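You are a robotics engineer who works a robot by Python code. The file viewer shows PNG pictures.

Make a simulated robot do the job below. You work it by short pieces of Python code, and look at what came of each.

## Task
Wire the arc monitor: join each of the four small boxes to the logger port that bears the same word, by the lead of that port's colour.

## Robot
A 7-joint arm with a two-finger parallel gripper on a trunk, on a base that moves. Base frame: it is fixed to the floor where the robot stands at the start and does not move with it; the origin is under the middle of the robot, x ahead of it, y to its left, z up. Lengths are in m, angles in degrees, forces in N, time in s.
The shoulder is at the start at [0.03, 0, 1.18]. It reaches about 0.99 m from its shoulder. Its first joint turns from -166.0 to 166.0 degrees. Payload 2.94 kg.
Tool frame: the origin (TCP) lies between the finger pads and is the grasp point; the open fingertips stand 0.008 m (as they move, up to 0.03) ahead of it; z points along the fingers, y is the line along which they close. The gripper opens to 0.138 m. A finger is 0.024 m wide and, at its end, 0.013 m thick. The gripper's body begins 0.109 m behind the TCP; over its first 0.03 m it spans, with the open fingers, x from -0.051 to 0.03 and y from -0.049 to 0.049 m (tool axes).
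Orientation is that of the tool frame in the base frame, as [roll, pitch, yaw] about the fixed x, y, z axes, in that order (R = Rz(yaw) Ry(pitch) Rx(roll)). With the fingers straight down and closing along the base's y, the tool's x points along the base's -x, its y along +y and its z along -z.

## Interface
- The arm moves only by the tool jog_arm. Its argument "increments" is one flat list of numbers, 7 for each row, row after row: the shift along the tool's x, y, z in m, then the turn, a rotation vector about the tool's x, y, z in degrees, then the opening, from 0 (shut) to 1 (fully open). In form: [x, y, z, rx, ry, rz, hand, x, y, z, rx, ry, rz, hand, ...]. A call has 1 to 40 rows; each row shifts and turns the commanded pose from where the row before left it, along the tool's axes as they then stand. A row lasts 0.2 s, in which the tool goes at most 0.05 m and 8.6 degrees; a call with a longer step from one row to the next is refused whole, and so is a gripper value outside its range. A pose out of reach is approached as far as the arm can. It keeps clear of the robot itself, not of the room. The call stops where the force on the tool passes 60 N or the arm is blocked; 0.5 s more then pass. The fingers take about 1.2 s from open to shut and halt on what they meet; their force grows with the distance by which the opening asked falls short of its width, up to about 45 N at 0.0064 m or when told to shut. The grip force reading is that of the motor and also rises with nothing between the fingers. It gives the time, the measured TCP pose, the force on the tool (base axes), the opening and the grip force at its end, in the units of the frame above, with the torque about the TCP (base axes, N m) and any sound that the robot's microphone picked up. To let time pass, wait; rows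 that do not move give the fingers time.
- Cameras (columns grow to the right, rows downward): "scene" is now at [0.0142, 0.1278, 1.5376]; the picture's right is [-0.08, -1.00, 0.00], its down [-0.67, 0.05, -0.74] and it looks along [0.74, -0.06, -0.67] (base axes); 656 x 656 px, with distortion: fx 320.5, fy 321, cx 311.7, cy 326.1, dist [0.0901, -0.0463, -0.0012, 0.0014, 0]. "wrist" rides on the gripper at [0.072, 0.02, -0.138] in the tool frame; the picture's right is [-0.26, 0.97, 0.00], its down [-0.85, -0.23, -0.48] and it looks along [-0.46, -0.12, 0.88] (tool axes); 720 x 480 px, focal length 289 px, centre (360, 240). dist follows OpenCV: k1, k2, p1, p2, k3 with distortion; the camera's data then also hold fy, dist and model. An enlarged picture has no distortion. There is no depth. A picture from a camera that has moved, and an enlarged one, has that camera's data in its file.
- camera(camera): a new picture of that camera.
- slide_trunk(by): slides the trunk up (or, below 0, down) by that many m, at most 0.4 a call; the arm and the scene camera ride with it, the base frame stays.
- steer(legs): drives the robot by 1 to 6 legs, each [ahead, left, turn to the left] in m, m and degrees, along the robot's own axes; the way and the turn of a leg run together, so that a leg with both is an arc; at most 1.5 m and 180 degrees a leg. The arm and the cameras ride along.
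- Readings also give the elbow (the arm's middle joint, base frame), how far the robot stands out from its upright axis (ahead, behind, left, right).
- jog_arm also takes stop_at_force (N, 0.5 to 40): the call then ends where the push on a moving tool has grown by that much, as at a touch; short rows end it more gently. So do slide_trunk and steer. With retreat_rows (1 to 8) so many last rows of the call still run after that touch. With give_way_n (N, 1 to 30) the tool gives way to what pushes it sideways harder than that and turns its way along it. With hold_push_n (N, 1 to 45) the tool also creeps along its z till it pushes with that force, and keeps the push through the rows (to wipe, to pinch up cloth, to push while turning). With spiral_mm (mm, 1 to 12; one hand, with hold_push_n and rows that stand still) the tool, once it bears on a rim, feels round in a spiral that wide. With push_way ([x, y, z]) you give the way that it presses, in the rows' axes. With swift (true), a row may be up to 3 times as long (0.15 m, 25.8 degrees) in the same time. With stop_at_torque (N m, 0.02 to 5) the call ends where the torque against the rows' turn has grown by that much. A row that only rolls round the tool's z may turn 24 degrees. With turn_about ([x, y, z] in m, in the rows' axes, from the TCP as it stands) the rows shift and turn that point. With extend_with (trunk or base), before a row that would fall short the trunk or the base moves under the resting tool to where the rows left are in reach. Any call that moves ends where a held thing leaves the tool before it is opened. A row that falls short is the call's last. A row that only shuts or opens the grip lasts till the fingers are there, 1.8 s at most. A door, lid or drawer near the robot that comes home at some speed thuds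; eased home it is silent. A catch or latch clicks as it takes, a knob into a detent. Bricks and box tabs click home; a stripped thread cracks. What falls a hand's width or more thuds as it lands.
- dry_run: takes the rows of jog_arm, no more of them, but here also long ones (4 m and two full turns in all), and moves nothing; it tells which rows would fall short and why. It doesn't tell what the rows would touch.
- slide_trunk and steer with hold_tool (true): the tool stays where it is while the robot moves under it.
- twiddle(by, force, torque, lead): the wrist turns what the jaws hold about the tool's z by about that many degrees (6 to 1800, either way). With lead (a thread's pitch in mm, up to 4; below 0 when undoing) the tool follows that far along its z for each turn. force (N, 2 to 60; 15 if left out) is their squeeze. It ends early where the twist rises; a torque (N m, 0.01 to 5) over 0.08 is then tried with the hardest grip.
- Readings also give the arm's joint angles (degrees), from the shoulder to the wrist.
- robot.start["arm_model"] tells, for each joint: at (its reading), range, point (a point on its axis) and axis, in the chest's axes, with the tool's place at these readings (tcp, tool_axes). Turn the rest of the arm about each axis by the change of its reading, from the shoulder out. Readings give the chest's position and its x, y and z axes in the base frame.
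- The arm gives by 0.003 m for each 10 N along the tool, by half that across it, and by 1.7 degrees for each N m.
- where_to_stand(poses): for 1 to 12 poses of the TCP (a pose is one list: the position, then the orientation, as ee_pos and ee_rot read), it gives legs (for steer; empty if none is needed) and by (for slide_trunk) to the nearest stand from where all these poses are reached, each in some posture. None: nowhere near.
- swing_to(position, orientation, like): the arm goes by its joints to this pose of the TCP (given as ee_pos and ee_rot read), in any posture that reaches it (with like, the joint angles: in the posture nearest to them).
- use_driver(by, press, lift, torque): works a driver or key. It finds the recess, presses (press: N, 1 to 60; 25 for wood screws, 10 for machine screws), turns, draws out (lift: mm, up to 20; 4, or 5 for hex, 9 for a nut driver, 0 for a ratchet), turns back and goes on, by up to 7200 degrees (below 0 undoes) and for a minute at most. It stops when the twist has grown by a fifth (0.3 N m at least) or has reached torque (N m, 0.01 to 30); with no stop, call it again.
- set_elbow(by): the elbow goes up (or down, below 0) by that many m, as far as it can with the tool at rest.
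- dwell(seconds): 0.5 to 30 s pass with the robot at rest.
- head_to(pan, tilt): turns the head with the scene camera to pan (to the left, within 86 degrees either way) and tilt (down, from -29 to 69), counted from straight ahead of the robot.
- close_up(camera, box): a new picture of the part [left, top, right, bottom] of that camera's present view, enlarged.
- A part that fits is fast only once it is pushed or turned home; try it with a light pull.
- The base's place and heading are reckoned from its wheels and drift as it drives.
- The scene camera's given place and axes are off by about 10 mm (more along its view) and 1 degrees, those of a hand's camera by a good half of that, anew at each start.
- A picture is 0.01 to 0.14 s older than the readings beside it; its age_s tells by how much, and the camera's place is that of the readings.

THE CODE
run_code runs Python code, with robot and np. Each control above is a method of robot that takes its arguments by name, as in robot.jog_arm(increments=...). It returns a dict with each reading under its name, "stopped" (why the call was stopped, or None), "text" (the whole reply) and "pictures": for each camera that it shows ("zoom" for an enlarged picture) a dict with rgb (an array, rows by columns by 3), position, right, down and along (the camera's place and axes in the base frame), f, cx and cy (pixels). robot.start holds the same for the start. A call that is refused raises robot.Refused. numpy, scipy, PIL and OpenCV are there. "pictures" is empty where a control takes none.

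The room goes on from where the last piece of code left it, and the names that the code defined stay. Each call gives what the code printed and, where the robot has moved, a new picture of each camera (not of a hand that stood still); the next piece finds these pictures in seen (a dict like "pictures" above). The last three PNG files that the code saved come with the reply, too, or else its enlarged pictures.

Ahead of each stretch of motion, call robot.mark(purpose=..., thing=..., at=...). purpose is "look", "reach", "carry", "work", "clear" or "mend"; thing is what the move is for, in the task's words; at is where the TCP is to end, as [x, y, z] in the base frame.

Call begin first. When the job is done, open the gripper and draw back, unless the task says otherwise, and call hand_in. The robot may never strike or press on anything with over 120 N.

Request:
begin()

```text
The code runs in /workdir/runs/start0.
t: 0.0
ee_pos: [0.4046, -0.1533, 1.2345]
ee_rot: [180.0, 0.2, 180.0]
contact_force: [-0.4, 0.1, -0.2]
torque: [0.0, -0.02, 0.0]
gripper_width: 0.138
finger_force: 0.0
joint angles: [-31.7, 5.6, -58.0, 97.4, 4.9, 79.6, -27.1]
elbow: [0.0908, 0.0041, 1.533]
trunk travel left (down, up): [-0.4, 0.054]
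robot x, y, heading: [-0.0017, 0.0003, -0.1]
stands out: [0.455, 0.283, 0.283, 0.283]
chest position: [-0.0003, -0.0002, 1.1788]
chest axes: [[1.0, 0.0, 0.0], [0.0, 1.0, 0.0], [0.0, 0.0, 1.0]]
head pan, tilt: [-4.4, 42.3]
at 0 s; pictures: scene, wrist
```

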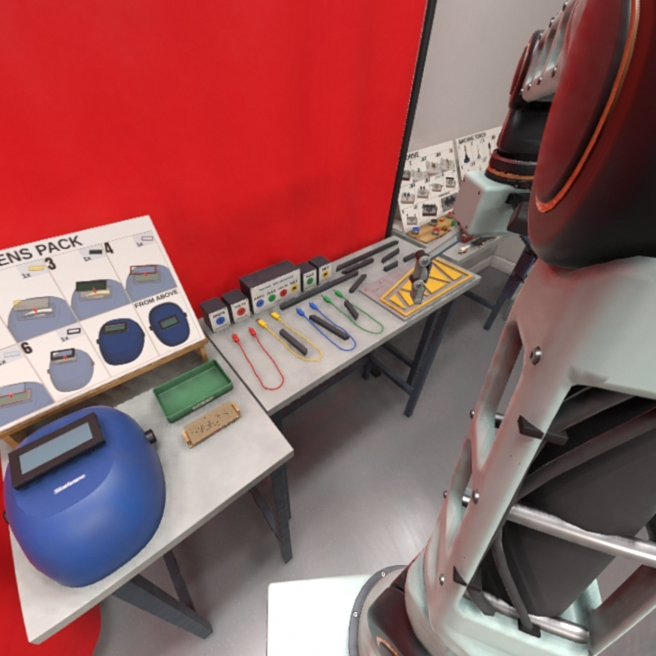

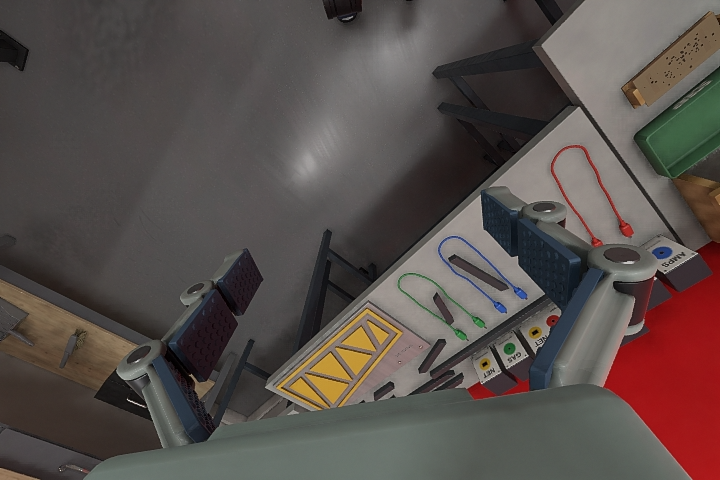

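```python
print(robot.start.keys())
print(robot.start['arm_model'])
for k,v in robot.start['pictures'].items():
    print(k,{a:b for a,b in v.items() if a!='rgb'})
r=robot.close_up(camera='scene',box=[190,240,400,400])
print(r['text'])
r2=robot.close_up(camera='scene',box=[195,245,335,345])
r3=robot.close_up(camera='wrist',box=[380,130,720,420])
```

```text
dict_keys(['stopped', 'text', 't', 'ee_pos', 'ee_rot', 'contact_force', 'torque', 'gripper_width', 'finger_force', 'joint angles', 'elbow', 'trunk travel left (down, up)', 'robot x, y, heading', 'stands out', 'chest position', 'chest axes', 'head pan, tilt', 'pictures', 'arm_model'])
{'at': [-31.69, 5.63, -58.02, 97.4, 4.85, 79.59, -27.1], 'range': [[-164.0, 164.0], [-84.0, 118.0], [-147.0, 147.0], [2.0, 147.0], [-164.0, 164.0], [-115.0, 115.0], [-172.0, 172.0]], 'point': [[0.03, 0.0, -0.14], [0.03, 0.0, 0.0], [0.039, 0.0056, 0.1075], [0.0906, 0.0033, 0.3565], [0.1955, -0.0471, 0.3699], [0.4039, -0.1536, 0.3271], [0.404, -0.1537, 0.2571]], 'axis': [[0.0, 0.0, -1.0], [-0.5253, 0.8509, 0.0], [0.0834, 0.0515, 0.9952], [0.4401, 0.8941, -0.0832], [0.8759, -0.4478, -0.1797], [0.4553, 0.8904, 0.0001], [0.0009, -0.0004, -1.0]], 'slides': [False, False, False, False, False, False, False], 'tcp': [0.4042, -0.1537, 0.0551], 'tool_axes': [[-1.0, -0.0002, -0.0009], [-0.0002, 1.0, -0.0004], [0.0009, -0.0004, -1.0]]}
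scene {'position': array([0.0142, 0.1278, 1.5376]), 'right': array([-0.0763, -0.9971,  0.    ]), 'down': array([-0.671 ,  0.0514, -0.7397]), 'along': array([ 0.7375, -0.0565, -0.673 ]), 'f': 320.5, 'cx': 311.7, 'cy': 326.1, 'fy': 321.0, 'dist': array([ 0.0901, -0.0463, -0.0012,  0.0014,  0.    ]), 'model': 'radial', 'age_s': 0.054}
wrist {'position': array([ 0.3319, -0.1336,  1.3731]), 'right': array([ 0.2628,  0.9648, -0.001 ]), 'down': array([ 0.8485, -0.2305,  0.4764]), 'along': array([ 0.4594, -0.126 , -0.8792]), 'f': 288.8, 'cx': 360.0, 'cy': 240.0, 'age_s': 0.05}
3.15 times; it has an f, cx and cy of its own
at 0 s; pictures: 002_zoom.png, 003_zoom.png, 004_zoom.png
```

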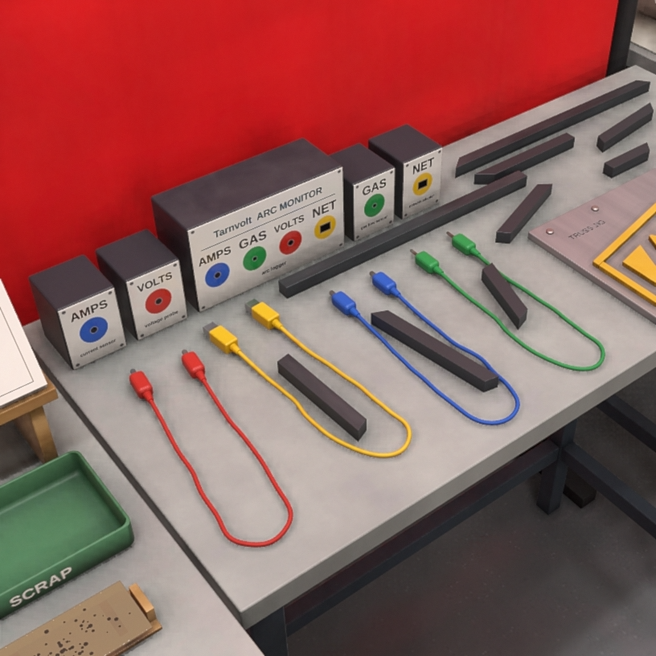

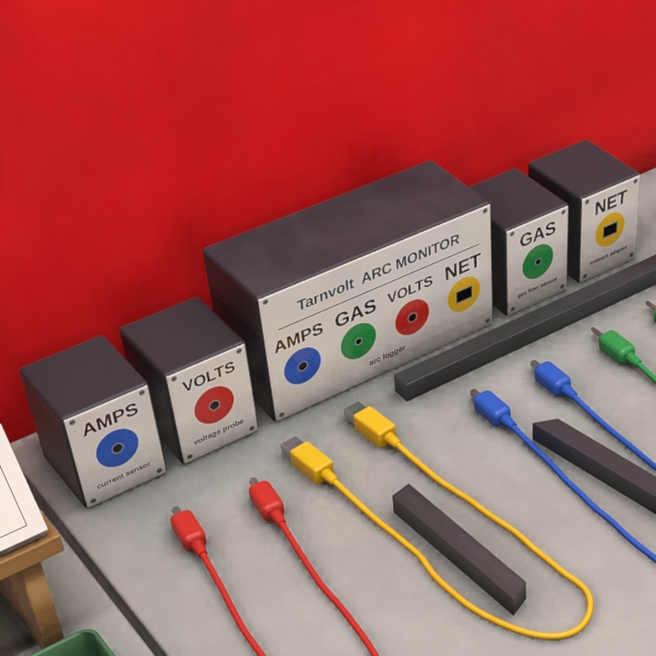

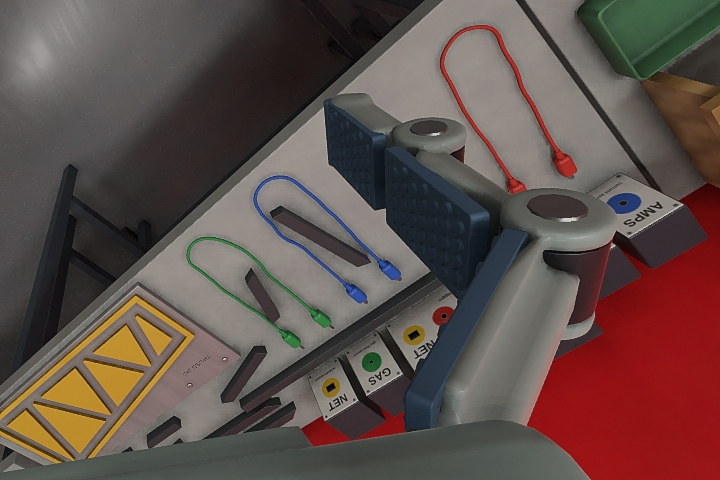

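```python
import cv2
from scipy.spatial.transform import Rotation as Rot
from PIL import Image
np.set_printoptions(precision=4,suppress=True)
def ray(p,u,v):
    fy=p.get('fy',p['f'])
    if 'dist' in p and p['dist'] is not None and np.any(p['dist']):
        K=np.array([[p['f'],0,p['cx']],[0,fy,p['cy']],[0,0,1]])
        x,y=cv2.undistortPoints(np.array([[[u,v]]],float),K,np.array(p['dist'],float))[0,0]
    else:
        x,y=(u-p['cx'])/p['f'],(v-p['cy'])/fy
    d=np.array(p['right'])*x+np.array(p['down'])*y+np.array(p['along'])
    return np.array(p['position']),d/np.linalg.norm(d)
def onz(p,u,v,z):
    o,d=ray(p,u,v); return o+d*(z-o[2])/d[2]
def tri(*obs):
    A=np.zeros((3,3));b=np.zeros(3);rs=[]
    for p,u,v in obs:
        o,d=ray(p,u,v);M=np.eye(3)-np.outer(d,d);A+=M;b+=M@o;rs.append((o,M))
    X=np.linalg.solve(A,b)
    return X,[round(float(np.linalg.norm(M@(X-o))),4) for o,M in rs]
def proj(p,X):
    d=np.array(X)-p['position']
    x,y=d@p['right']/(d@p['along']),d@p['down']/(d@p['along'])
    if 'dist' in p and p['dist'] is not None:
        k1,k2,p1,p2,k3=p['dist'];r2=x*x+y*y;s=1+k1*r2+k2*r2*r2
        x,y=x*s+2*p1*x*y+p2*(r2+2*x*x),y*s+p1*(r2+2*y*y)+2*p2*x*y
    return np.array([p['cx']+p['f']*x,p['cy']+p.get('fy',p['f'])*y])
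A=r['pictures']['zoom'];B=r2['pictures']['zoom'];W=r3['pictures']['zoom']
print({a:b for a,b in A.items() if a!='rgb'})
for n,a,w in [('amps',(B,118,447),(W,623,203)),('gas',(B,538,262),(W,371,361)),('net',(B,610,230),(W,331,386)),('Lnet',(B,464,294),(W,413,335)),('red1',(A,141,386),(W,565,165)),('blue1',(A,344,303),(W,389,270)),('blue2',(A,386,285),(W,356,293)),('green1',(A,427,263),(W,320,318)),('green2',(A,464,243),(W,291,339))]:
    print(n,*tri(a,w))
```

```text
{'position': array([0.0142, 0.1278, 1.5376]), 'right': array([-0.0763, -0.9971,  0.    ]), 'down': array([-0.671 ,  0.0514, -0.7397]), 'along': array([ 0.7375, -0.0565, -0.673 ]), 'f': 1010.2, 'cx': 379.7, 'cy': 346.6, 'age_s': 0.054}
amps [0.754  0.3432 0.9032] [0.0005, 0.0005]
gas [0.9549 0.0617 0.8938] [0.0005, 0.0005]
net [0.9943 0.0033 0.8934] [0.0005, 0.0005]
Lnet [0.9163 0.1183 0.8949] [0.0003, 0.0003]
red1 [0.7092 0.3004 0.8689] [0.0001, 0.0001]
blue1 [0.8232 0.1029 0.8626] [0.0006, 0.0006]
blue2 [0.8502 0.0573 0.8636] [0.0006, 0.0006]
green1 [0.8936 0.0081 0.8561] [0.0, 0.0]
green2 [ 0.9231 -0.0371  0.8585] [0.0005, 0.0005]
at 0 s; pictures: none, as the robot has not moved
```

```python
S0=robot.start['pictures']['scene']
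th=np.radians(35.2); O=np.array([0.87,0.18,0])
def mkframe(th):
    return np.array([[np.cos(th),-np.sin(th),0],[np.sin(th),np.cos(th),0],[0,0,1]])
RB=mkframe(th)
def tob(X): return RB.T@(np.array(X)-O)
def tow(x): return RB@np.array(x)+O
def projN(p,X):
    d=X-p['position']
    zz=d@p['along']
    x,y=d@p['right']/zz,d@p['down']/zz
    if 'dist' in p and p['dist'] is not None:
        k1,k2,p1,p2,k3=p['dist'];r2=x*x+y*y;s=1+k1*r2+k2*r2*r2
        x,y=x*s+2*p1*x*y+p2*(r2+2*x*x),y*s+p1*(r2+2*y*y)+2*p2*x*y
    return p['cx']+p['f']*x,p['cy']+p.get('fy',p['f'])*y
def plan(p,z,xr,yr,res,fn,step=0.05):
    xs=np.arange(xr[1],xr[0],-res);ys=np.arange(yr[1],yr[0],-res)
    Y,X=np.meshgrid(ys,xs)
    P=np.stack([X,Y,np.full_like(X,z)],-1)@RB.T+O
    u,v=projN(p,P)
    im=cv2.remap(np.ascontiguousarray(p['rgb']),u.astype(np.float32),v.astype(np.float32),cv2.INTER_CUBIC)
    for x in np.arange(np.ceil(xr[0]/step)*step,xr[1],step):
        j=int(round((xr[1]-x)/res));cv2.line(im,(0,j),(8,j),(255,255,255),1);cv2.putText(im,'%.2f'%x,(10,j+4),0,0.35,(255,255,0),1)
    for y in np.arange(np.ceil(yr[0]/step)*step,yr[1],step):
        j=int(round((yr[1]-y)/res));cv2.line(im,(j,0),(j,8),(255,255,255),1);cv2.putText(im,'%.2f'%y,(j-14,20),0,0.35,(255,255,0),1)
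    if fn: Image.fromarray(im).save(fn)
    return im
plan(A,0.855,(-0.35,0.15),(-0.45,0.3),0.0008,'p1.png')
plan(S0,0.855,(-1.0,0.3),(-0.9,0.9),0.002,'p2.png',0.1)
print(tob([0,0,0]))
for n,uv in dict(leg1=(408,416),leg2=(287,561),leg3=(207,637),leg4=(487,328)).items(): print(n,tob(onz(S0,*uv,0)))
for n,uv in dict(c1=(270,413),c2=(481,277),c3=(293,451),c4=(30,640)).items(): print(n,tob(onz(S0,*uv,0.855)))
W0=robot.start['pictures']['wrist']
print(tob(tri((S0,293,451),(W0,533,47))[0]), tob(tri((S0,270,413),(W0,579,106))[0]))
```

```text
[-0.8147  0.3544  0.    ]
leg1 [-0.3124 -0.5675  0.    ]
leg2 [-0.4085  0.3109  0.    ]
leg3 [-0.4048  0.6439  0.    ]
leg4 [-0.215  -1.5471  0.    ]
c1 [-0.3279  0.2501  0.855 ]
c2 [-0.3425 -0.6805  0.855 ]
c3 [-0.4391  0.2642  0.855 ]
c4 [-0.423   0.7515  0.855 ]
[-0.4419  0.2612  0.8453] [-0.3315  0.2525  0.8635]
at 0 s; pictures: p1.png, p2.png
```

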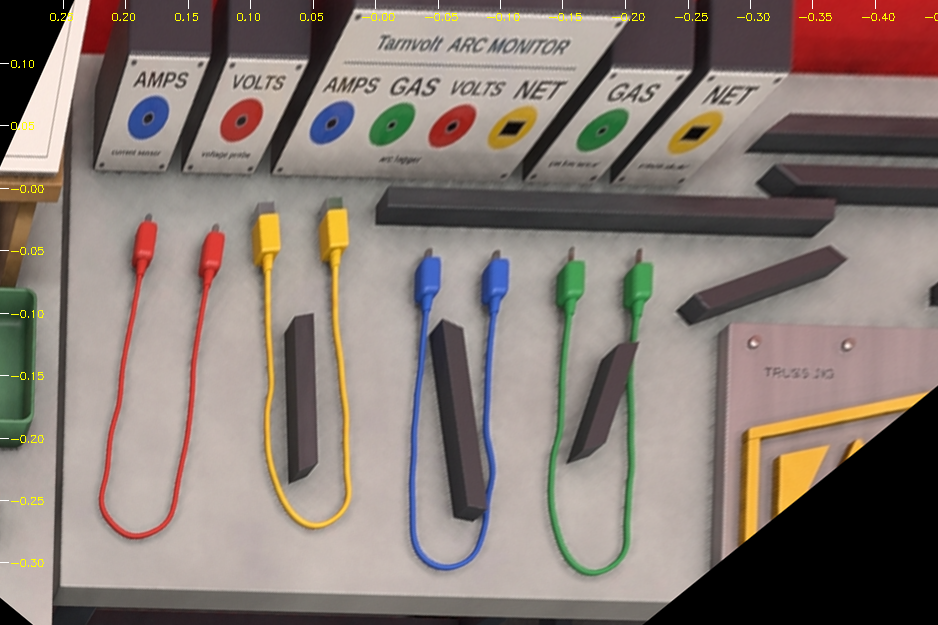

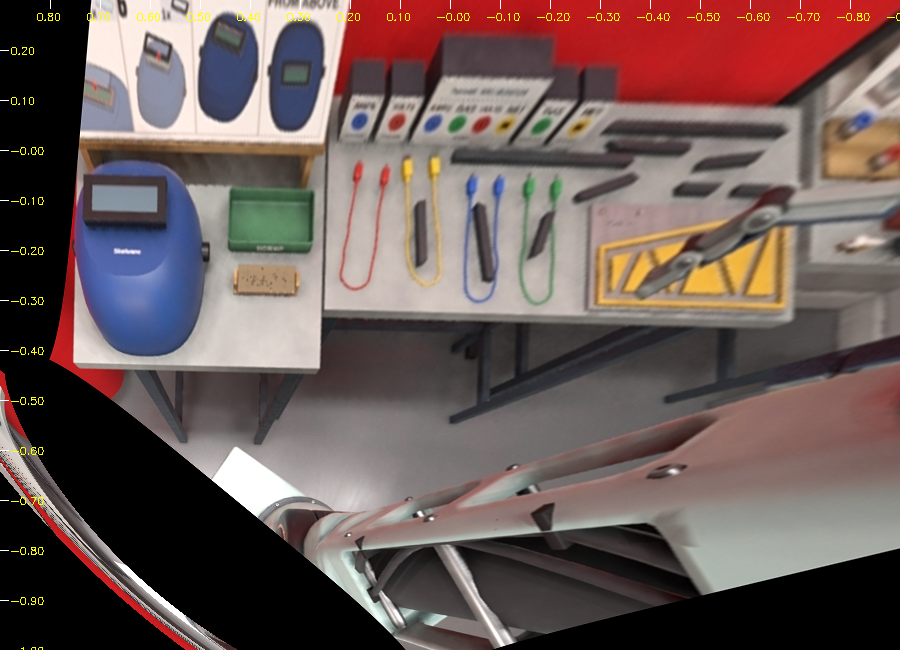

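```python
th=np.radians(34.4);RB=mkframe(th)
im=plan(W0,0.0,(-1.4,0.2),(-1.2,0.9),0.0025,None,0.1)
def px(x,y): return (int((0.9-y)/0.0025),int((0.2-x)/0.0025))
p0=tob([-0.0017,0.0003,0])[:2];h0=np.radians(-0.1)-th
def R2(a): return np.array([[np.cos(a),-np.sin(a)],[np.sin(a),np.cos(a)]])
def Vm(a): return np.eye(2) if abs(a)<1e-6 else np.array([[np.sin(a),-(1-np.cos(a))],[1-np.cos(a),np.sin(a)]])/a
tgt=np.array([-0.79,-0.05]);dth=-h0
leg=np.linalg.solve(Vm(dth),R2(-h0)@(tgt-p0));print(leg,np.degrees(dth))
for s in np.linspace(0,1,6):
    c=p0+R2(h0)@Vm(dth*s)@leg*s;h=h0+dth*s
    pts=[c+R2(h)@np.array(q)*0.283 for q in [(1,1),(1,-1),(-1,-1),(-1,1)]]
    print(pts[0])
    cv2.polylines(im,[np.array([px(*q) for q in pts])],True,(0,255,0),1)
Image.fromarray(im).save('p1.png')
print(tob(onz(S0,287,561,0)),tob(onz(W0,435,73,0)),tob(onz(W0,440,107,0)))
```

```text
[ 0.1485 -0.373 ] 34.5
[-0.4273  0.4171]
[-0.4519  0.3847]
[-0.4724  0.3496]
[-0.4886  0.3122]
[-0.5002  0.2731]
[-0.507  0.233]
[-0.4128  0.3052  0.    ] [-0.4117  0.2733  0.    ] [-0.3007  0.2005  0.    ]
at 0 s; pictures: p1.png
```

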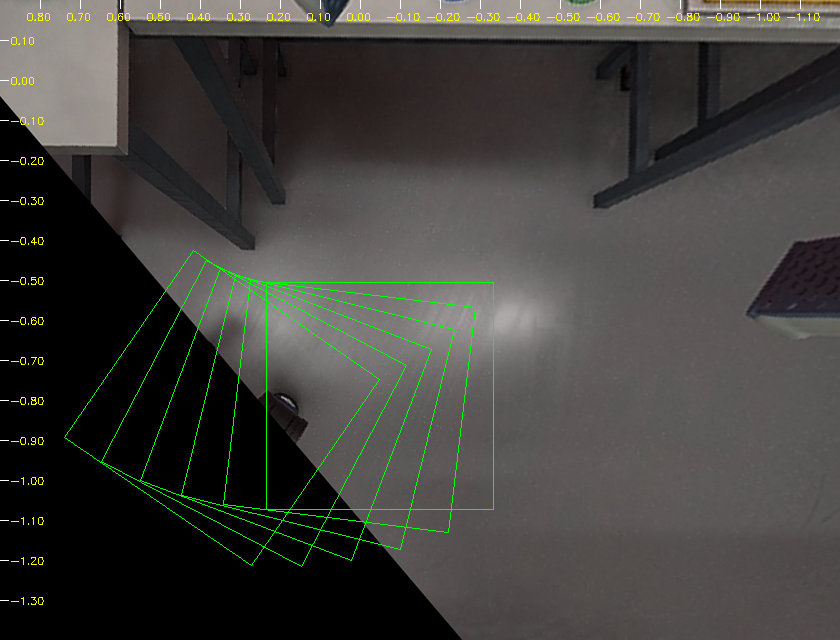

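```python
endc=tow([-0.71,-0.05,0])
at=endc+RB@np.array([0.406,-0.153,1.2345])
robot.mark(purpose='reach',thing='leads of the arc monitor',at=[float(a) for a in at])
r=robot.steer(legs=[[0.1485,-0.373,34.5],[0.08,0,0]])
print(r['text'])
```

```text
t: 4.7
ee_pos: [0.7388, -0.1624, 1.2343]
ee_rot: [-180.0, -0.1, -145.6]
contact_force: [-0.1, -0.3, -0.9]
torque: [0.0, 0.0, -0.01]
gripper_width: 0.138
finger_force: 0.0
joint angles: [-31.7, 5.6, -58.0, 97.4, 4.9, 79.6, -27.1]
elbow: [0.388, -0.2069, 1.5349]
trunk travel left (down, up): [-0.4, 0.054]
robot x, y, heading: [0.3193, -0.2636, 34.3]
stands out: [0.455, 0.283, 0.283, 0.283]
chest position: [0.3186, -0.2636, 1.1795]
chest axes: [[0.8251, 0.565, -0.0002], [-0.565, 0.8251, 0.0], [0.0002, 0.0001, 1.0]]
head pan, tilt: [-4.4, 42.3]
at 5 s; pictures: scene, wrist
```

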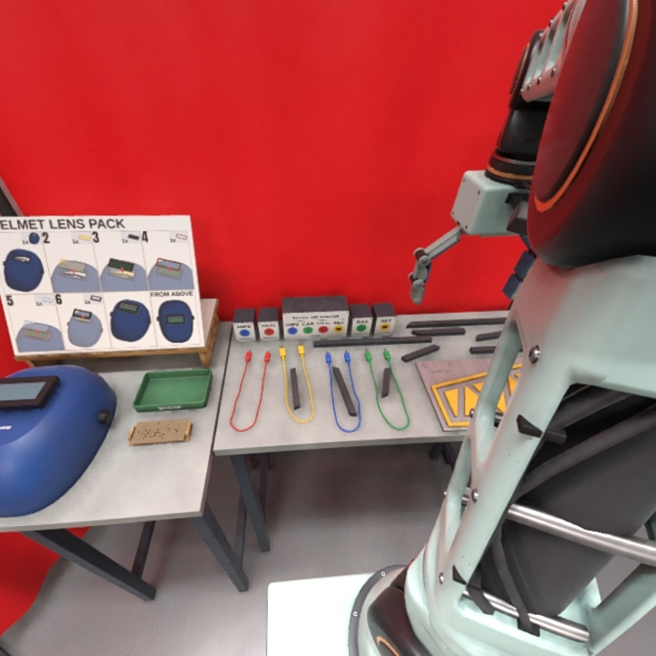

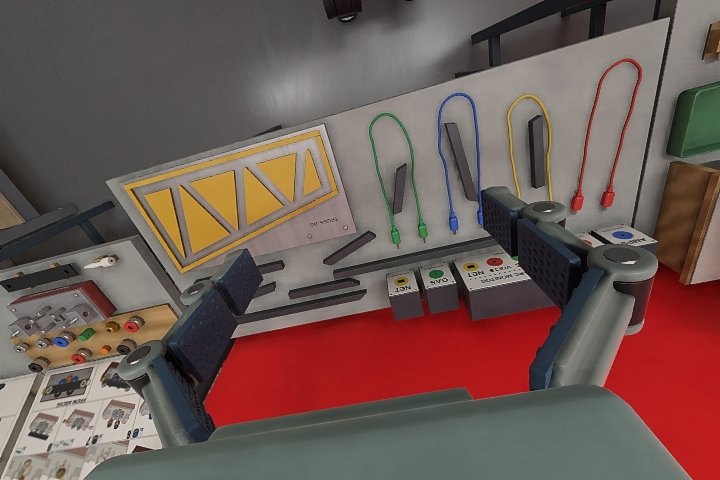

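```python
last=r
S1=seen['scene'];W1=seen['wrist']
def zoom(cam,box): return robot.close_up(camera=cam,box=[int(b) for b in box])['pictures']['zoom']
Z1=zoom('scene',[226,280,336,390])
Z2=zoom('scene',[305,280,415,390])
Z3=zoom('wrist',[370,195,550,315])
```

```text
at 5 s; pictures: 007_zoom.png, 008_zoom.png, 009_zoom.png
```

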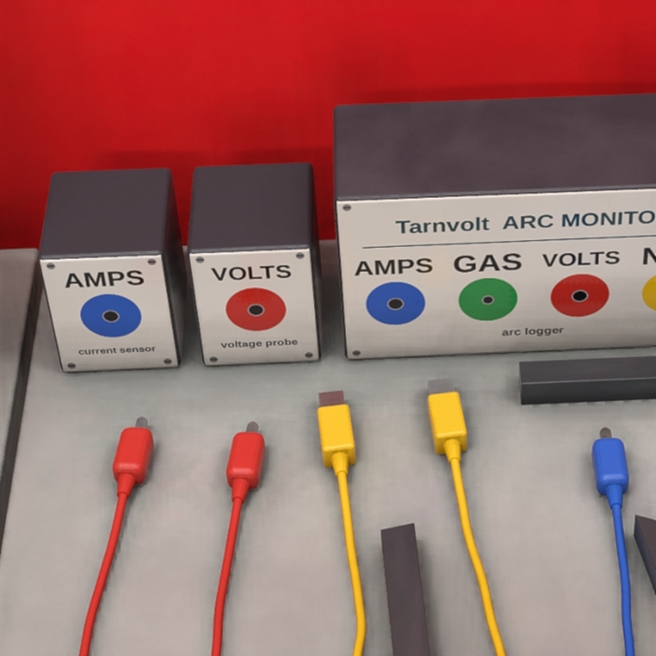

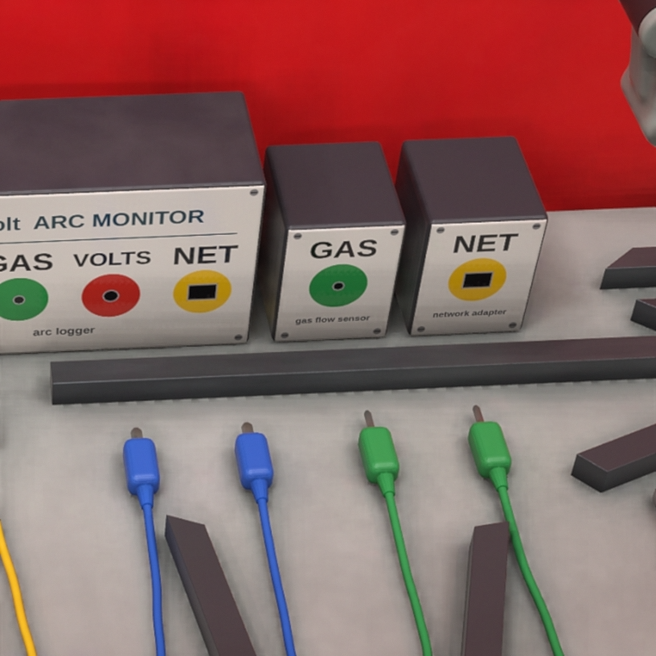

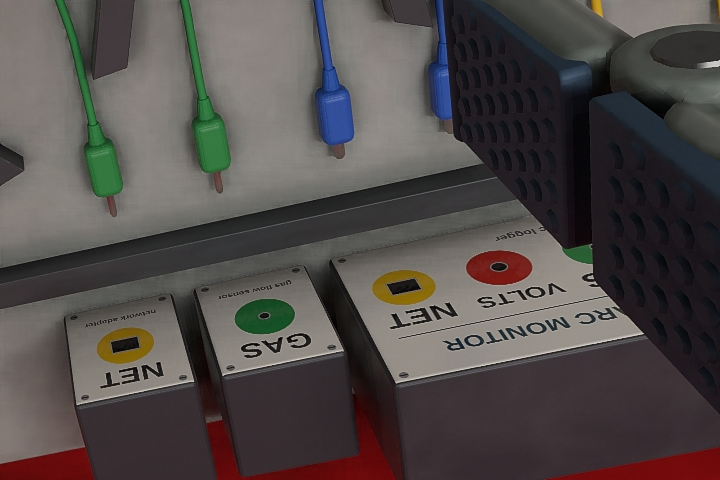

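```python
Z4=zoom('scene',[222,270,422,470])
Z5=zoom('wrist',[500,160,680,280])
Z6=zoom('wrist',[350,45,665,255])
```

```text
at 5 s; pictures: 010_zoom.png, 011_zoom.png, 012_zoom.png
```

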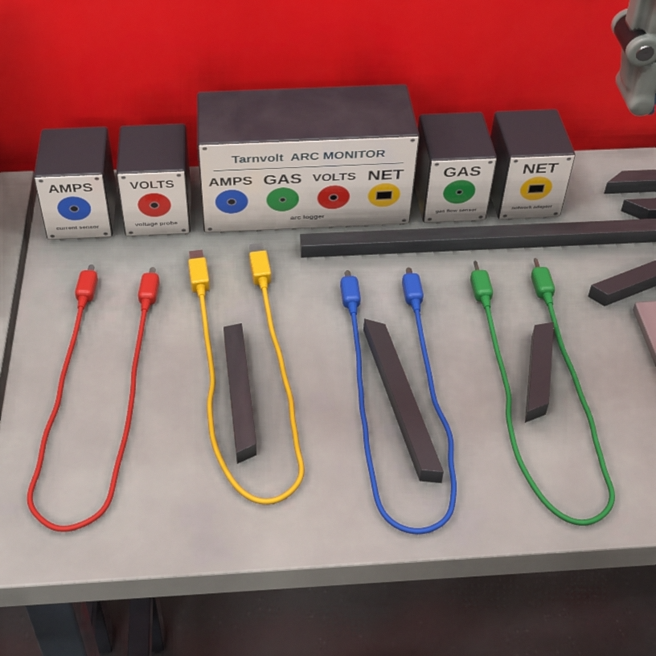

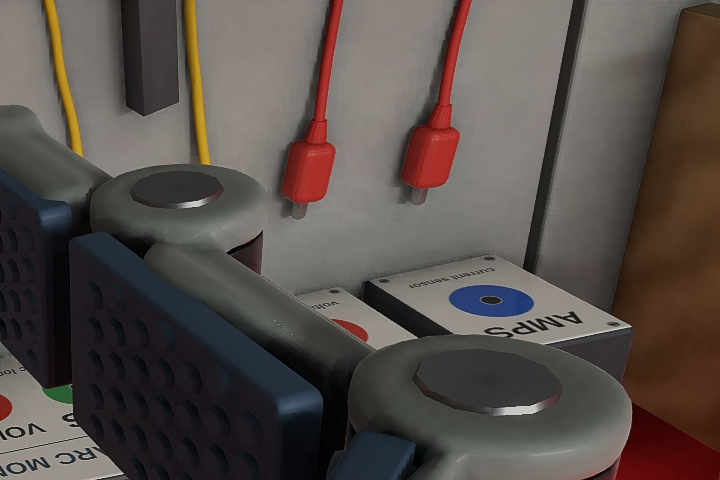

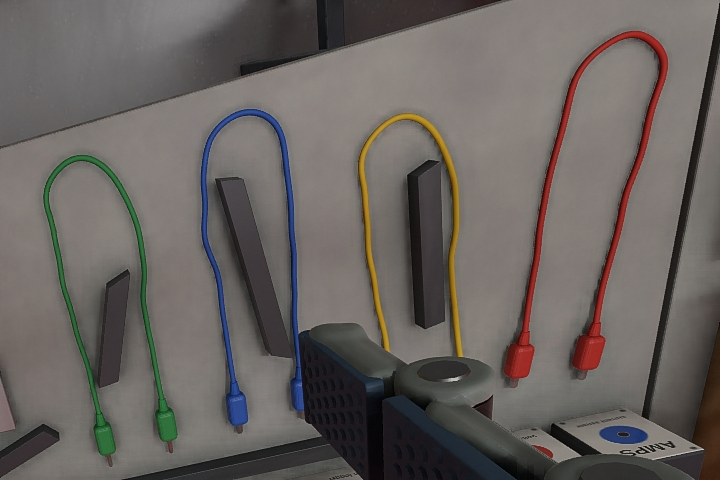

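```python
obs={
 'bA':[(Z1,110,316),(Z5,491,300)],
 'lV':[(Z1,579.5,296),(Z2,110.5,296),(Z3,499,267)],
 'lN':[(Z2,202,292),(Z3,404,287)],
 'bG':[(Z2,338.5,286),(Z3,264,316)],
 'bN':[(Z2,477.5,280),(Z3,125,345)],
 'bA_bl':[(Z1,71,365.5),(Z5,488,259)],'bA_br':[(Z1,168,361.5),(Z5,385,281)],'bA_tl':[(Z1,51,266),(Z5,615,324)],
 'bV_bl':[(Z1,212,359),(Z5,334,291)],
 'l_br':[(Z2,238,337.5),(Z3,342,261)],'l_tr':[(Z2,254,192),(Z3,403,375)],
 'bG_bl':[(Z2,284.5,335),(Z3,295,269)],'bG_br':[(Z2,377,331.5),(Z3,203,292)],'bG_tl':[(Z2,297.5,236),(Z3,331,347)],'bG_tr':[(Z2,394,232),(Z3,231,368)],
 'bN_bl':[(Z2,420.5,329),(Z3,163,297)],'bN_br':[(Z2,513,325.5),(Z3,74,317)],'bN_tl':[(Z2,440.5,230),(Z3,182,378)],'bN_tr':[(Z2,536.5,226.5),(Z3,84,396)],
 'g2tip':[(Z2,476.5,407),(Z3,114,215)],'g1tip':[(Z2,367,412),(Z3,220,191)],'b2tip':[(Z2,246.5,425),(Z3,340,156)],
 'r1tip':[(Z1,142.5,420),(Z5,417,202)],'r2tip':[(Z1,252.5,425),(Z5,299,216)],
 'g2rel':[(Z2,502,492),(Z3,93,124)],'g1rel':[(Z2,388,494),(Z3,204,97)],'b2rel':[(Z2,262,501),(Z3,329,69)],'r1rel':[(Z1,124,495),(Z5,444,104)],'r2rel':[(Z1,239,502),(Z5,319,120)],
}
for k,v in obs.items():
    X,e=tri(*v);print(k,tob(X),e)
print(tob(last['ee_pos']),tob(last['chest position']))
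im=plan(Z4,0.865,(-0.35,0.08),(-0.3,0.28),0.0006,'p1.png')
```

```text
bA [-0.0097  0.2143  0.9016] [0.0005, 0.0005]
lV [-0.0059 -0.013   0.8949] [0.0006, 0.0006, 0.0012]
lN [-0.0052 -0.0587  0.8932] [0.001, 0.001]
bG [-0.0032 -0.1278  0.8901] [0.0015, 0.0015]
bN [-0.0011 -0.1993  0.8869] [0.0019, 0.0019]
bA_bl [-0.0083  0.238   0.8683] [0.0006, 0.0006]
bA_br [-0.0094  0.1906  0.8689] [0.0004, 0.0004]
bA_tl [-0.0112  0.2367  0.9374] [0.0001, 0.0001]
bV_bl [-0.0079  0.1691  0.8668] [0.001, 0.001]
l_br [-0.0038 -0.0793  0.8589] [0.0013, 0.0013]
l_tr [-0.0043 -0.08    0.9552] [0.0011, 0.0011]
bG_bl [-0.0045 -0.1034  0.8587] [0.002, 0.002]
bG_br [ 0.001  -0.1526  0.8528] [0.0016, 0.0016]
bG_tl [-0.0035 -0.1038  0.9251] [0.0014, 0.0014]
bG_tr [-0.0021 -0.1518  0.9232] [0.0014, 0.0014]
bN_bl [-0.0041 -0.1738  0.8573] [0.0021, 0.0021]
bN_br [-0.0017 -0.223   0.854 ] [0.0021, 0.0021]
bN_tl [-0.0003 -0.1756  0.9211] [0.0017, 0.0017]
bN_tr [-0.     -0.2242  0.9193] [0.0023, 0.0023]
g2tip [-0.0618 -0.1887  0.8587] [0.0024, 0.0024]
g1tip [-0.0626 -0.1341  0.8604] [0.0023, 0.0023]
b2tip [-0.0682 -0.0738  0.8624] [0.0019, 0.0019]
r1tip [-0.0498  0.2001  0.8698] [0.0009, 0.0009]
r2tip [-0.0562  0.1479  0.8688] [0.0009, 0.0009]
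g2rel [-0.1146 -0.1882  0.8566] [0.0024, 0.0024]
g1rel [-0.117  -0.1331  0.8621] [0.0028, 0.0028]
b2rel [-0.1167 -0.0736  0.8627] [0.0021, 0.0021]
r1rel [-0.098   0.2052  0.8709] [0.0011, 0.0011]
r2rel [-0.1038  0.153   0.8685] [0.0009, 0.0009]
[-0.3017 -0.2084  1.2343] [-0.7056 -0.0545  1.1795]
at 5 s; pictures: p1.png
```

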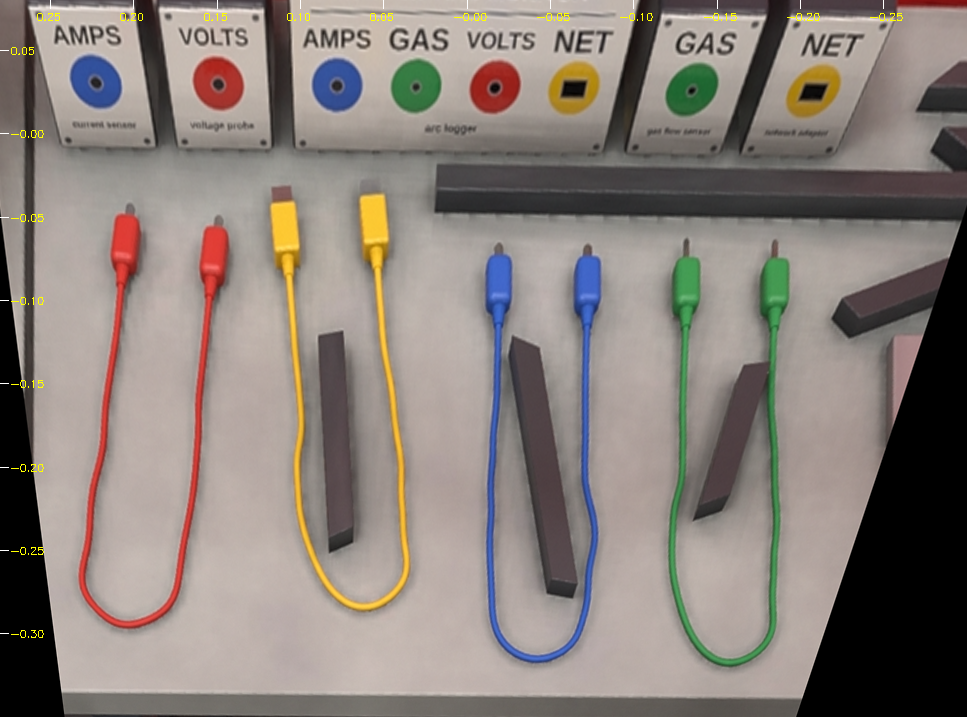

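```python
from scipy.interpolate import PchipInterpolator
from scipy.spatial.transform import Slerp
def Rtool(tilt=15,yaw=0,roll=0):
    T=np.radians(tilt)
    R=np.array([[-np.cos(T),0,np.sin(T)],[0,1,0],[-np.sin(T),0,-np.cos(T)]])
    return Rot.from_euler('z',yaw,degrees=True).as_matrix()@Rot.from_euler('x',roll,degrees=True).as_matrix()@R
def pose_b(r):
    return tob(r['ee_pos']),RB.T@Rot.from_euler('xyz',r['ee_rot'],degrees=True).as_matrix()
cmd=dict(p=pose_b(last)[0],R=pose_b(last)[1],g=1.0)
def path_rows(wps,R1=None,g1=None,v=0.03,start=None,rfrac=(0,1),gfrac=(0,1),nmin=1):
    s0=start or cmd
    P=np.array([s0['p']]+[np.array(w,float) for w in wps])
    R0=s0['R'];R1=R0 if R1 is None else R1;g0=s0['g'];g1=g0 if g1 is None else g1
    d=np.r_[0,np.cumsum(np.linalg.norm(np.diff(P,axis=0),axis=1)+1e-9)]
    f=PchipInterpolator(d,P)
    uu=np.linspace(0,d[-1],400);Q=f(uu);sl=np.r_[0,np.cumsum(np.linalg.norm(np.diff(Q,axis=0),axis=1)+1e-12)]
    ang=np.degrees(Rot.from_matrix(R0.T@R1).magnitude())
    n=max(nmin,int(np.ceil(1.3*sl[-1]/v)),int(np.ceil(1.3*ang/6/(rfrac[1]-rfrac[0]))))
    t=np.arange(1,n+1)/n
    e=0.4*t+0.6*(3*t*t-2*t**3)
    sl_=Slerp([0,1],Rot.from_matrix([R0,R1]))
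    rows=[];p,R=s0['p'],R0
    for s in e:
        pn=f(np.interp(s*sl[-1],sl,uu))
        Rn=sl_(np.clip((s-rfrac[0])/(rfrac[1]-rfrac[0]),0,1)).as_matrix()
        g=g0+(g1-g0)*np.clip((s-gfrac[0])/(gfrac[1]-gfrac[0]),0,1)
        rows+=list(R.T@(pn-p))+list(Rot.from_matrix(R.T@Rn).as_rotvec(degrees=True))+[float(np.clip(g,0,1))]
        p,R=pn,Rn
    return [float(a) for a in rows],dict(p=P[-1],R=R1,g=g1)
def show(r):
    p,R=pose_b(r)
    print('t',r['t'],'pos',p,'dcmd',(p-cmd['p'])*1000,'drot',Rot.from_matrix(R@cmd['R'].T).as_rotvec(degrees=True).round(2),'F',(RB.T@np.array(r['contact_force'])).round(1),'T',(RB.T@np.array(r['torque'])).round(2),'w',r['gripper_width'],'ff',r['finger_force'],'stop',r['stopped'])
    for l in r['text'].split('\n'):
        if any(k in l.lower() for k in ['sound','click','thud','short','heard','felt']): print('   >',l)
def go(wps,R1=None,g1=None,v=0.03,rfrac=(0,1),gfrac=(0,1),nmin=1,**kw):
    global cmd,last
    rows,c=path_rows(wps,R1,g1,v,None,rfrac,gfrac,nmin)
    r=robot.jog_arm(increments=rows,**kw);cmd=c;last=r;show(r)
    if r['stopped']:
        p,R=pose_b(r);cmd=dict(p=p,R=R,g=c['g'])
    return r
def mark(purpose,thing,p): robot.mark(purpose=purpose,thing=thing,at=[float(round(a,4)) for a in tow(p)])
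st=cmd;allrows=[]
for w in [[-0.12,-0.131,0.97],[-0.03,-0.2,0.92],[-0.03,0.215,0.92],[-0.08,0.2,0.88],[-0.28,-0.05,1.05]]:
    rows,st=path_rows([w],Rtool(15),0.25,v=0.08,start=st);allrows+=rows
print(len(allrows)/7)
print(robot.dry_run(increments=allrows)['text'])
```

```text
24.0
every row is in reach
at 5 s; pictures: scene, wrist
```

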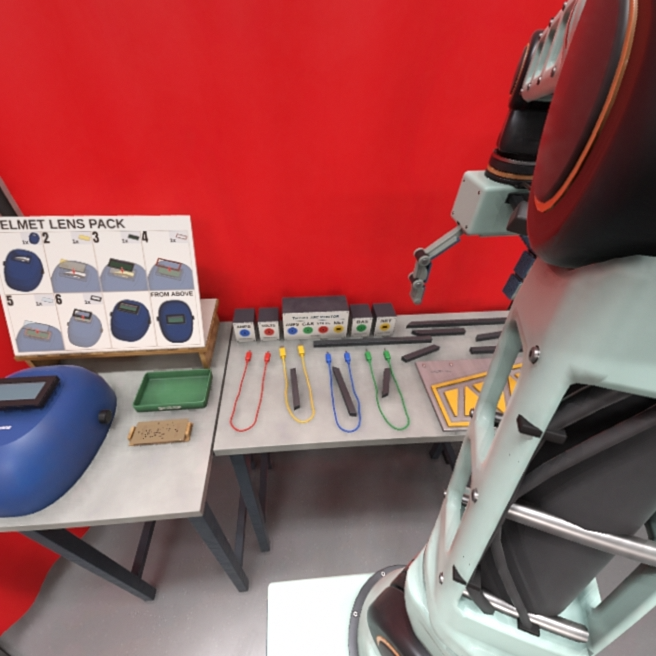

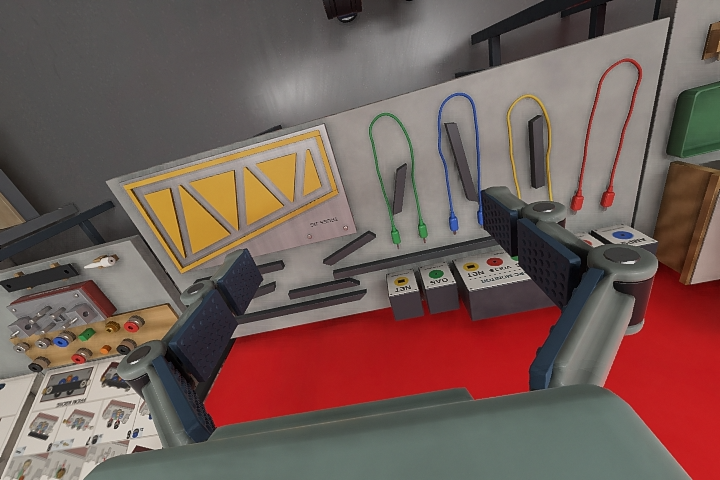

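```python
views=[]
def rec(name,r=None):
    r=r or last
    v=dict(name=name,pose=pose_b(r),w=r['gripper_width'],pics={},r={k:r[k] for k in r if k not in('pictures','text')})
    views.append(v);return v
v0=rec('v0');v0['pics']=dict(Z1=Z1,Z2=Z2,Z3=Z3,Z4=Z4,Z5=Z5,Z6=Z6,W=W1,S=S1)
mark('reach','green lead, plug for the GAS box',[-0.097,-0.131,0.885])
r=go([[-0.17,-0.135,1.02]],Rtool(15),0.032/0.138)
print(r['text'])
```

```text
t 7.6 pos [-0.1671 -0.1331  1.0212] dcmd [2.8991 1.9353 1.2   ] drot [ 0.1   0.2  -0.17] F [-0.2  0.4  0.4] T [-0.   -0.02  0.  ] w 0.0317 ff 0.0 stop None
t: 7.6
ee_pos: [0.8073, -0.0242, 1.0212]
ee_rot: [179.9, 14.8, -145.8]
contact_force: [-0.4, 0.2, 0.4]
torque: [0.01, -0.02, 0.0]
gripper_width: 0.0317
finger_force: 0.0
joint angles: [-22.9, 27.5, -40.9, 111.4, 35.9, 37.2, -39.3]
elbow: [0.465, -0.1008, 1.4896]
joints allow a turn about the tool's z of: [230.0, -210.0]
trunk travel left (down, up): [-0.4, 0.054]
robot x, y, heading: [0.3197, -0.2633, 34.3]
stands out: [0.557, 0.283, 0.283, 0.283]
chest position: [0.3188, -0.2634, 1.1797]
chest axes: [[0.8251, 0.565, 0.0], [-0.565, 0.8251, 0.0], [0.0, 0.0, 1.0]]
head pan, tilt: [-4.4, 42.3]
at 8 s; pictures: scene, wrist
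```

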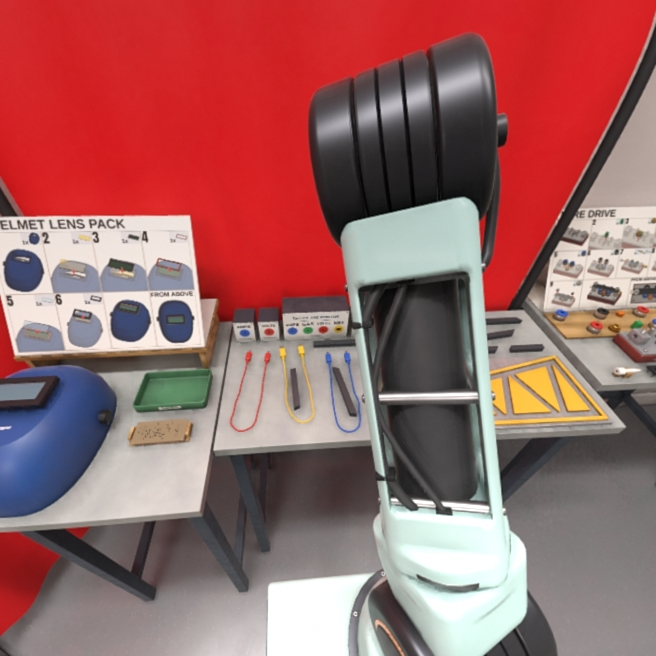

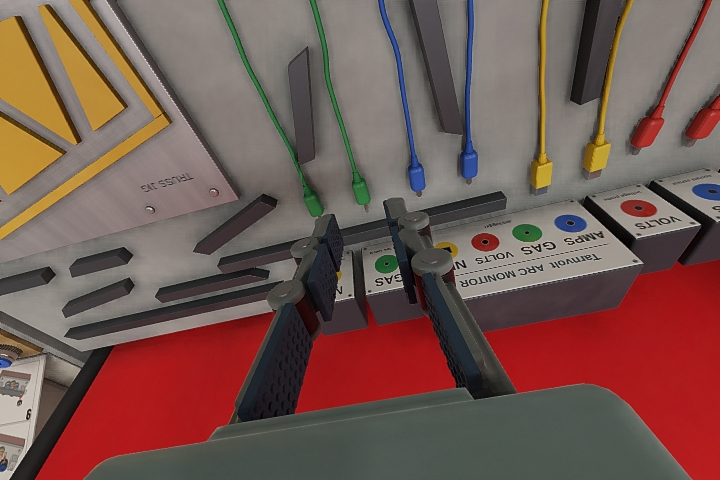

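```python
v1=rec('v1');v1['pics']['W']=seen['wrist']
print(seen['wrist']['position'],r['pictures']['wrist']['position'])
a=zoom('wrist',[280,170,460,290]);b=zoom('wrist',[430,170,640,310]);c=zoom('wrist',[555,110,720,260])
v1['pics'].update(a=a,b=b,c=c)
print(a['position'],a['f'],c['f'],c['rgb'].shape)
```

```text
Traceback (most recent call last):
  File "code11", line 3, in <module>
    print(seen['wrist']['position'],r['pictures']['wrist']['position'])
                                    ~~~~~~~~~~~~~^^^^^^^^^
KeyError: 'wrist'
at 8 s; pictures: none, as the robot has not moved
```

```python
def camtool(p,pose):
    P,R=pose
    return R.T@(tob(p['position'])-P), R.T@RB.T@np.array([p['right'],p['down'],p['along']]).T
print(camtool(W1,v0['pose']));print(camtool(seen['wrist'],v1['pose']))
a=zoom('wrist',[280,170,460,290]);b=zoom('wrist',[430,170,640,310]);c=zoom('wrist',[555,110,720,260])
v1['pics'].update(a=a,b=b,c=c)
print(camtool(a,v1['pose']),a['f'],c['f'],c['rgb'].shape)
```

```text
(array([ 0.0723,  0.0193, -0.1377]), array([[-0.262 , -0.8473, -0.4622],
       [ 0.9651, -0.231 , -0.1234],
       [-0.0022, -0.4784,  0.8782]]))
(array([ 0.0724,  0.0191, -0.1374]), array([[-0.2626, -0.8476, -0.4612],
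       [ 0.9649, -0.2308, -0.1252],
       [-0.0004, -0.4779,  0.8785]]))
(array([ 0.0724,  0.0191, -0.1374]), array([[-0.2626, -0.8476, -0.4612],
       [ 0.9649, -0.2308, -0.1252],
       [-0.0004, -0.4779,  0.8785]])) 1155.0 924.0 (480, 720, 3)
at 8 s; pictures: 017_zoom.png, 018_zoom.png, 019_zoom.png
```

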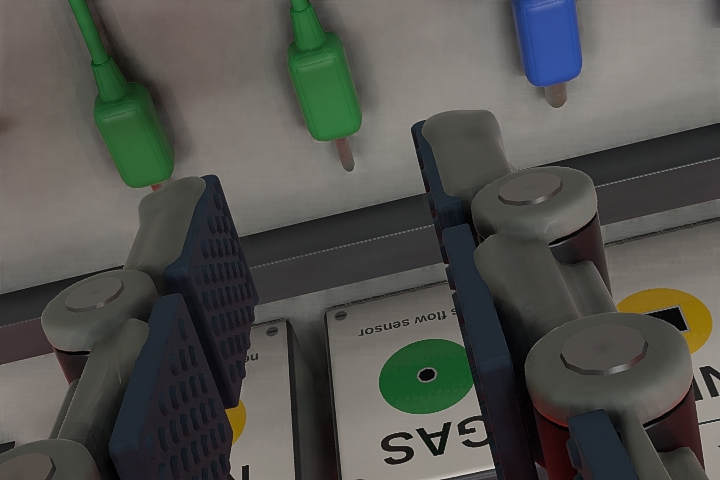

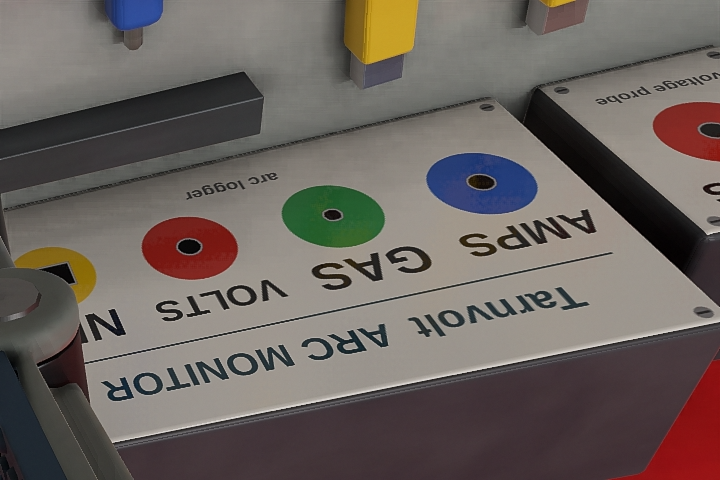

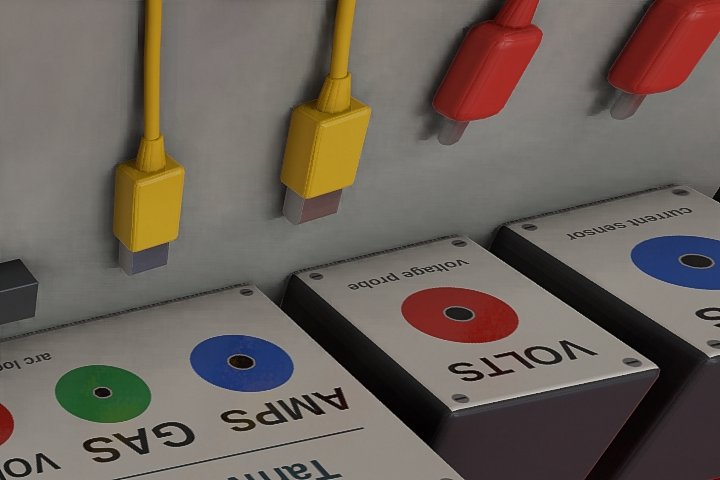

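```python
d=zoom('wrist',[290,200,380,290]);e=zoom('wrist',[355,185,475,265]);f_=zoom('wrist',[290,145,410,225])
v1['pics'].update(d=d,e=e,f=f_)
print(d['f'],e['f'],f_['f'])
```

```text
1540.0 1732.5 1732.5
at 8 s; pictures: 020_zoom.png, 021_zoom.png, 022_zoom.png
```

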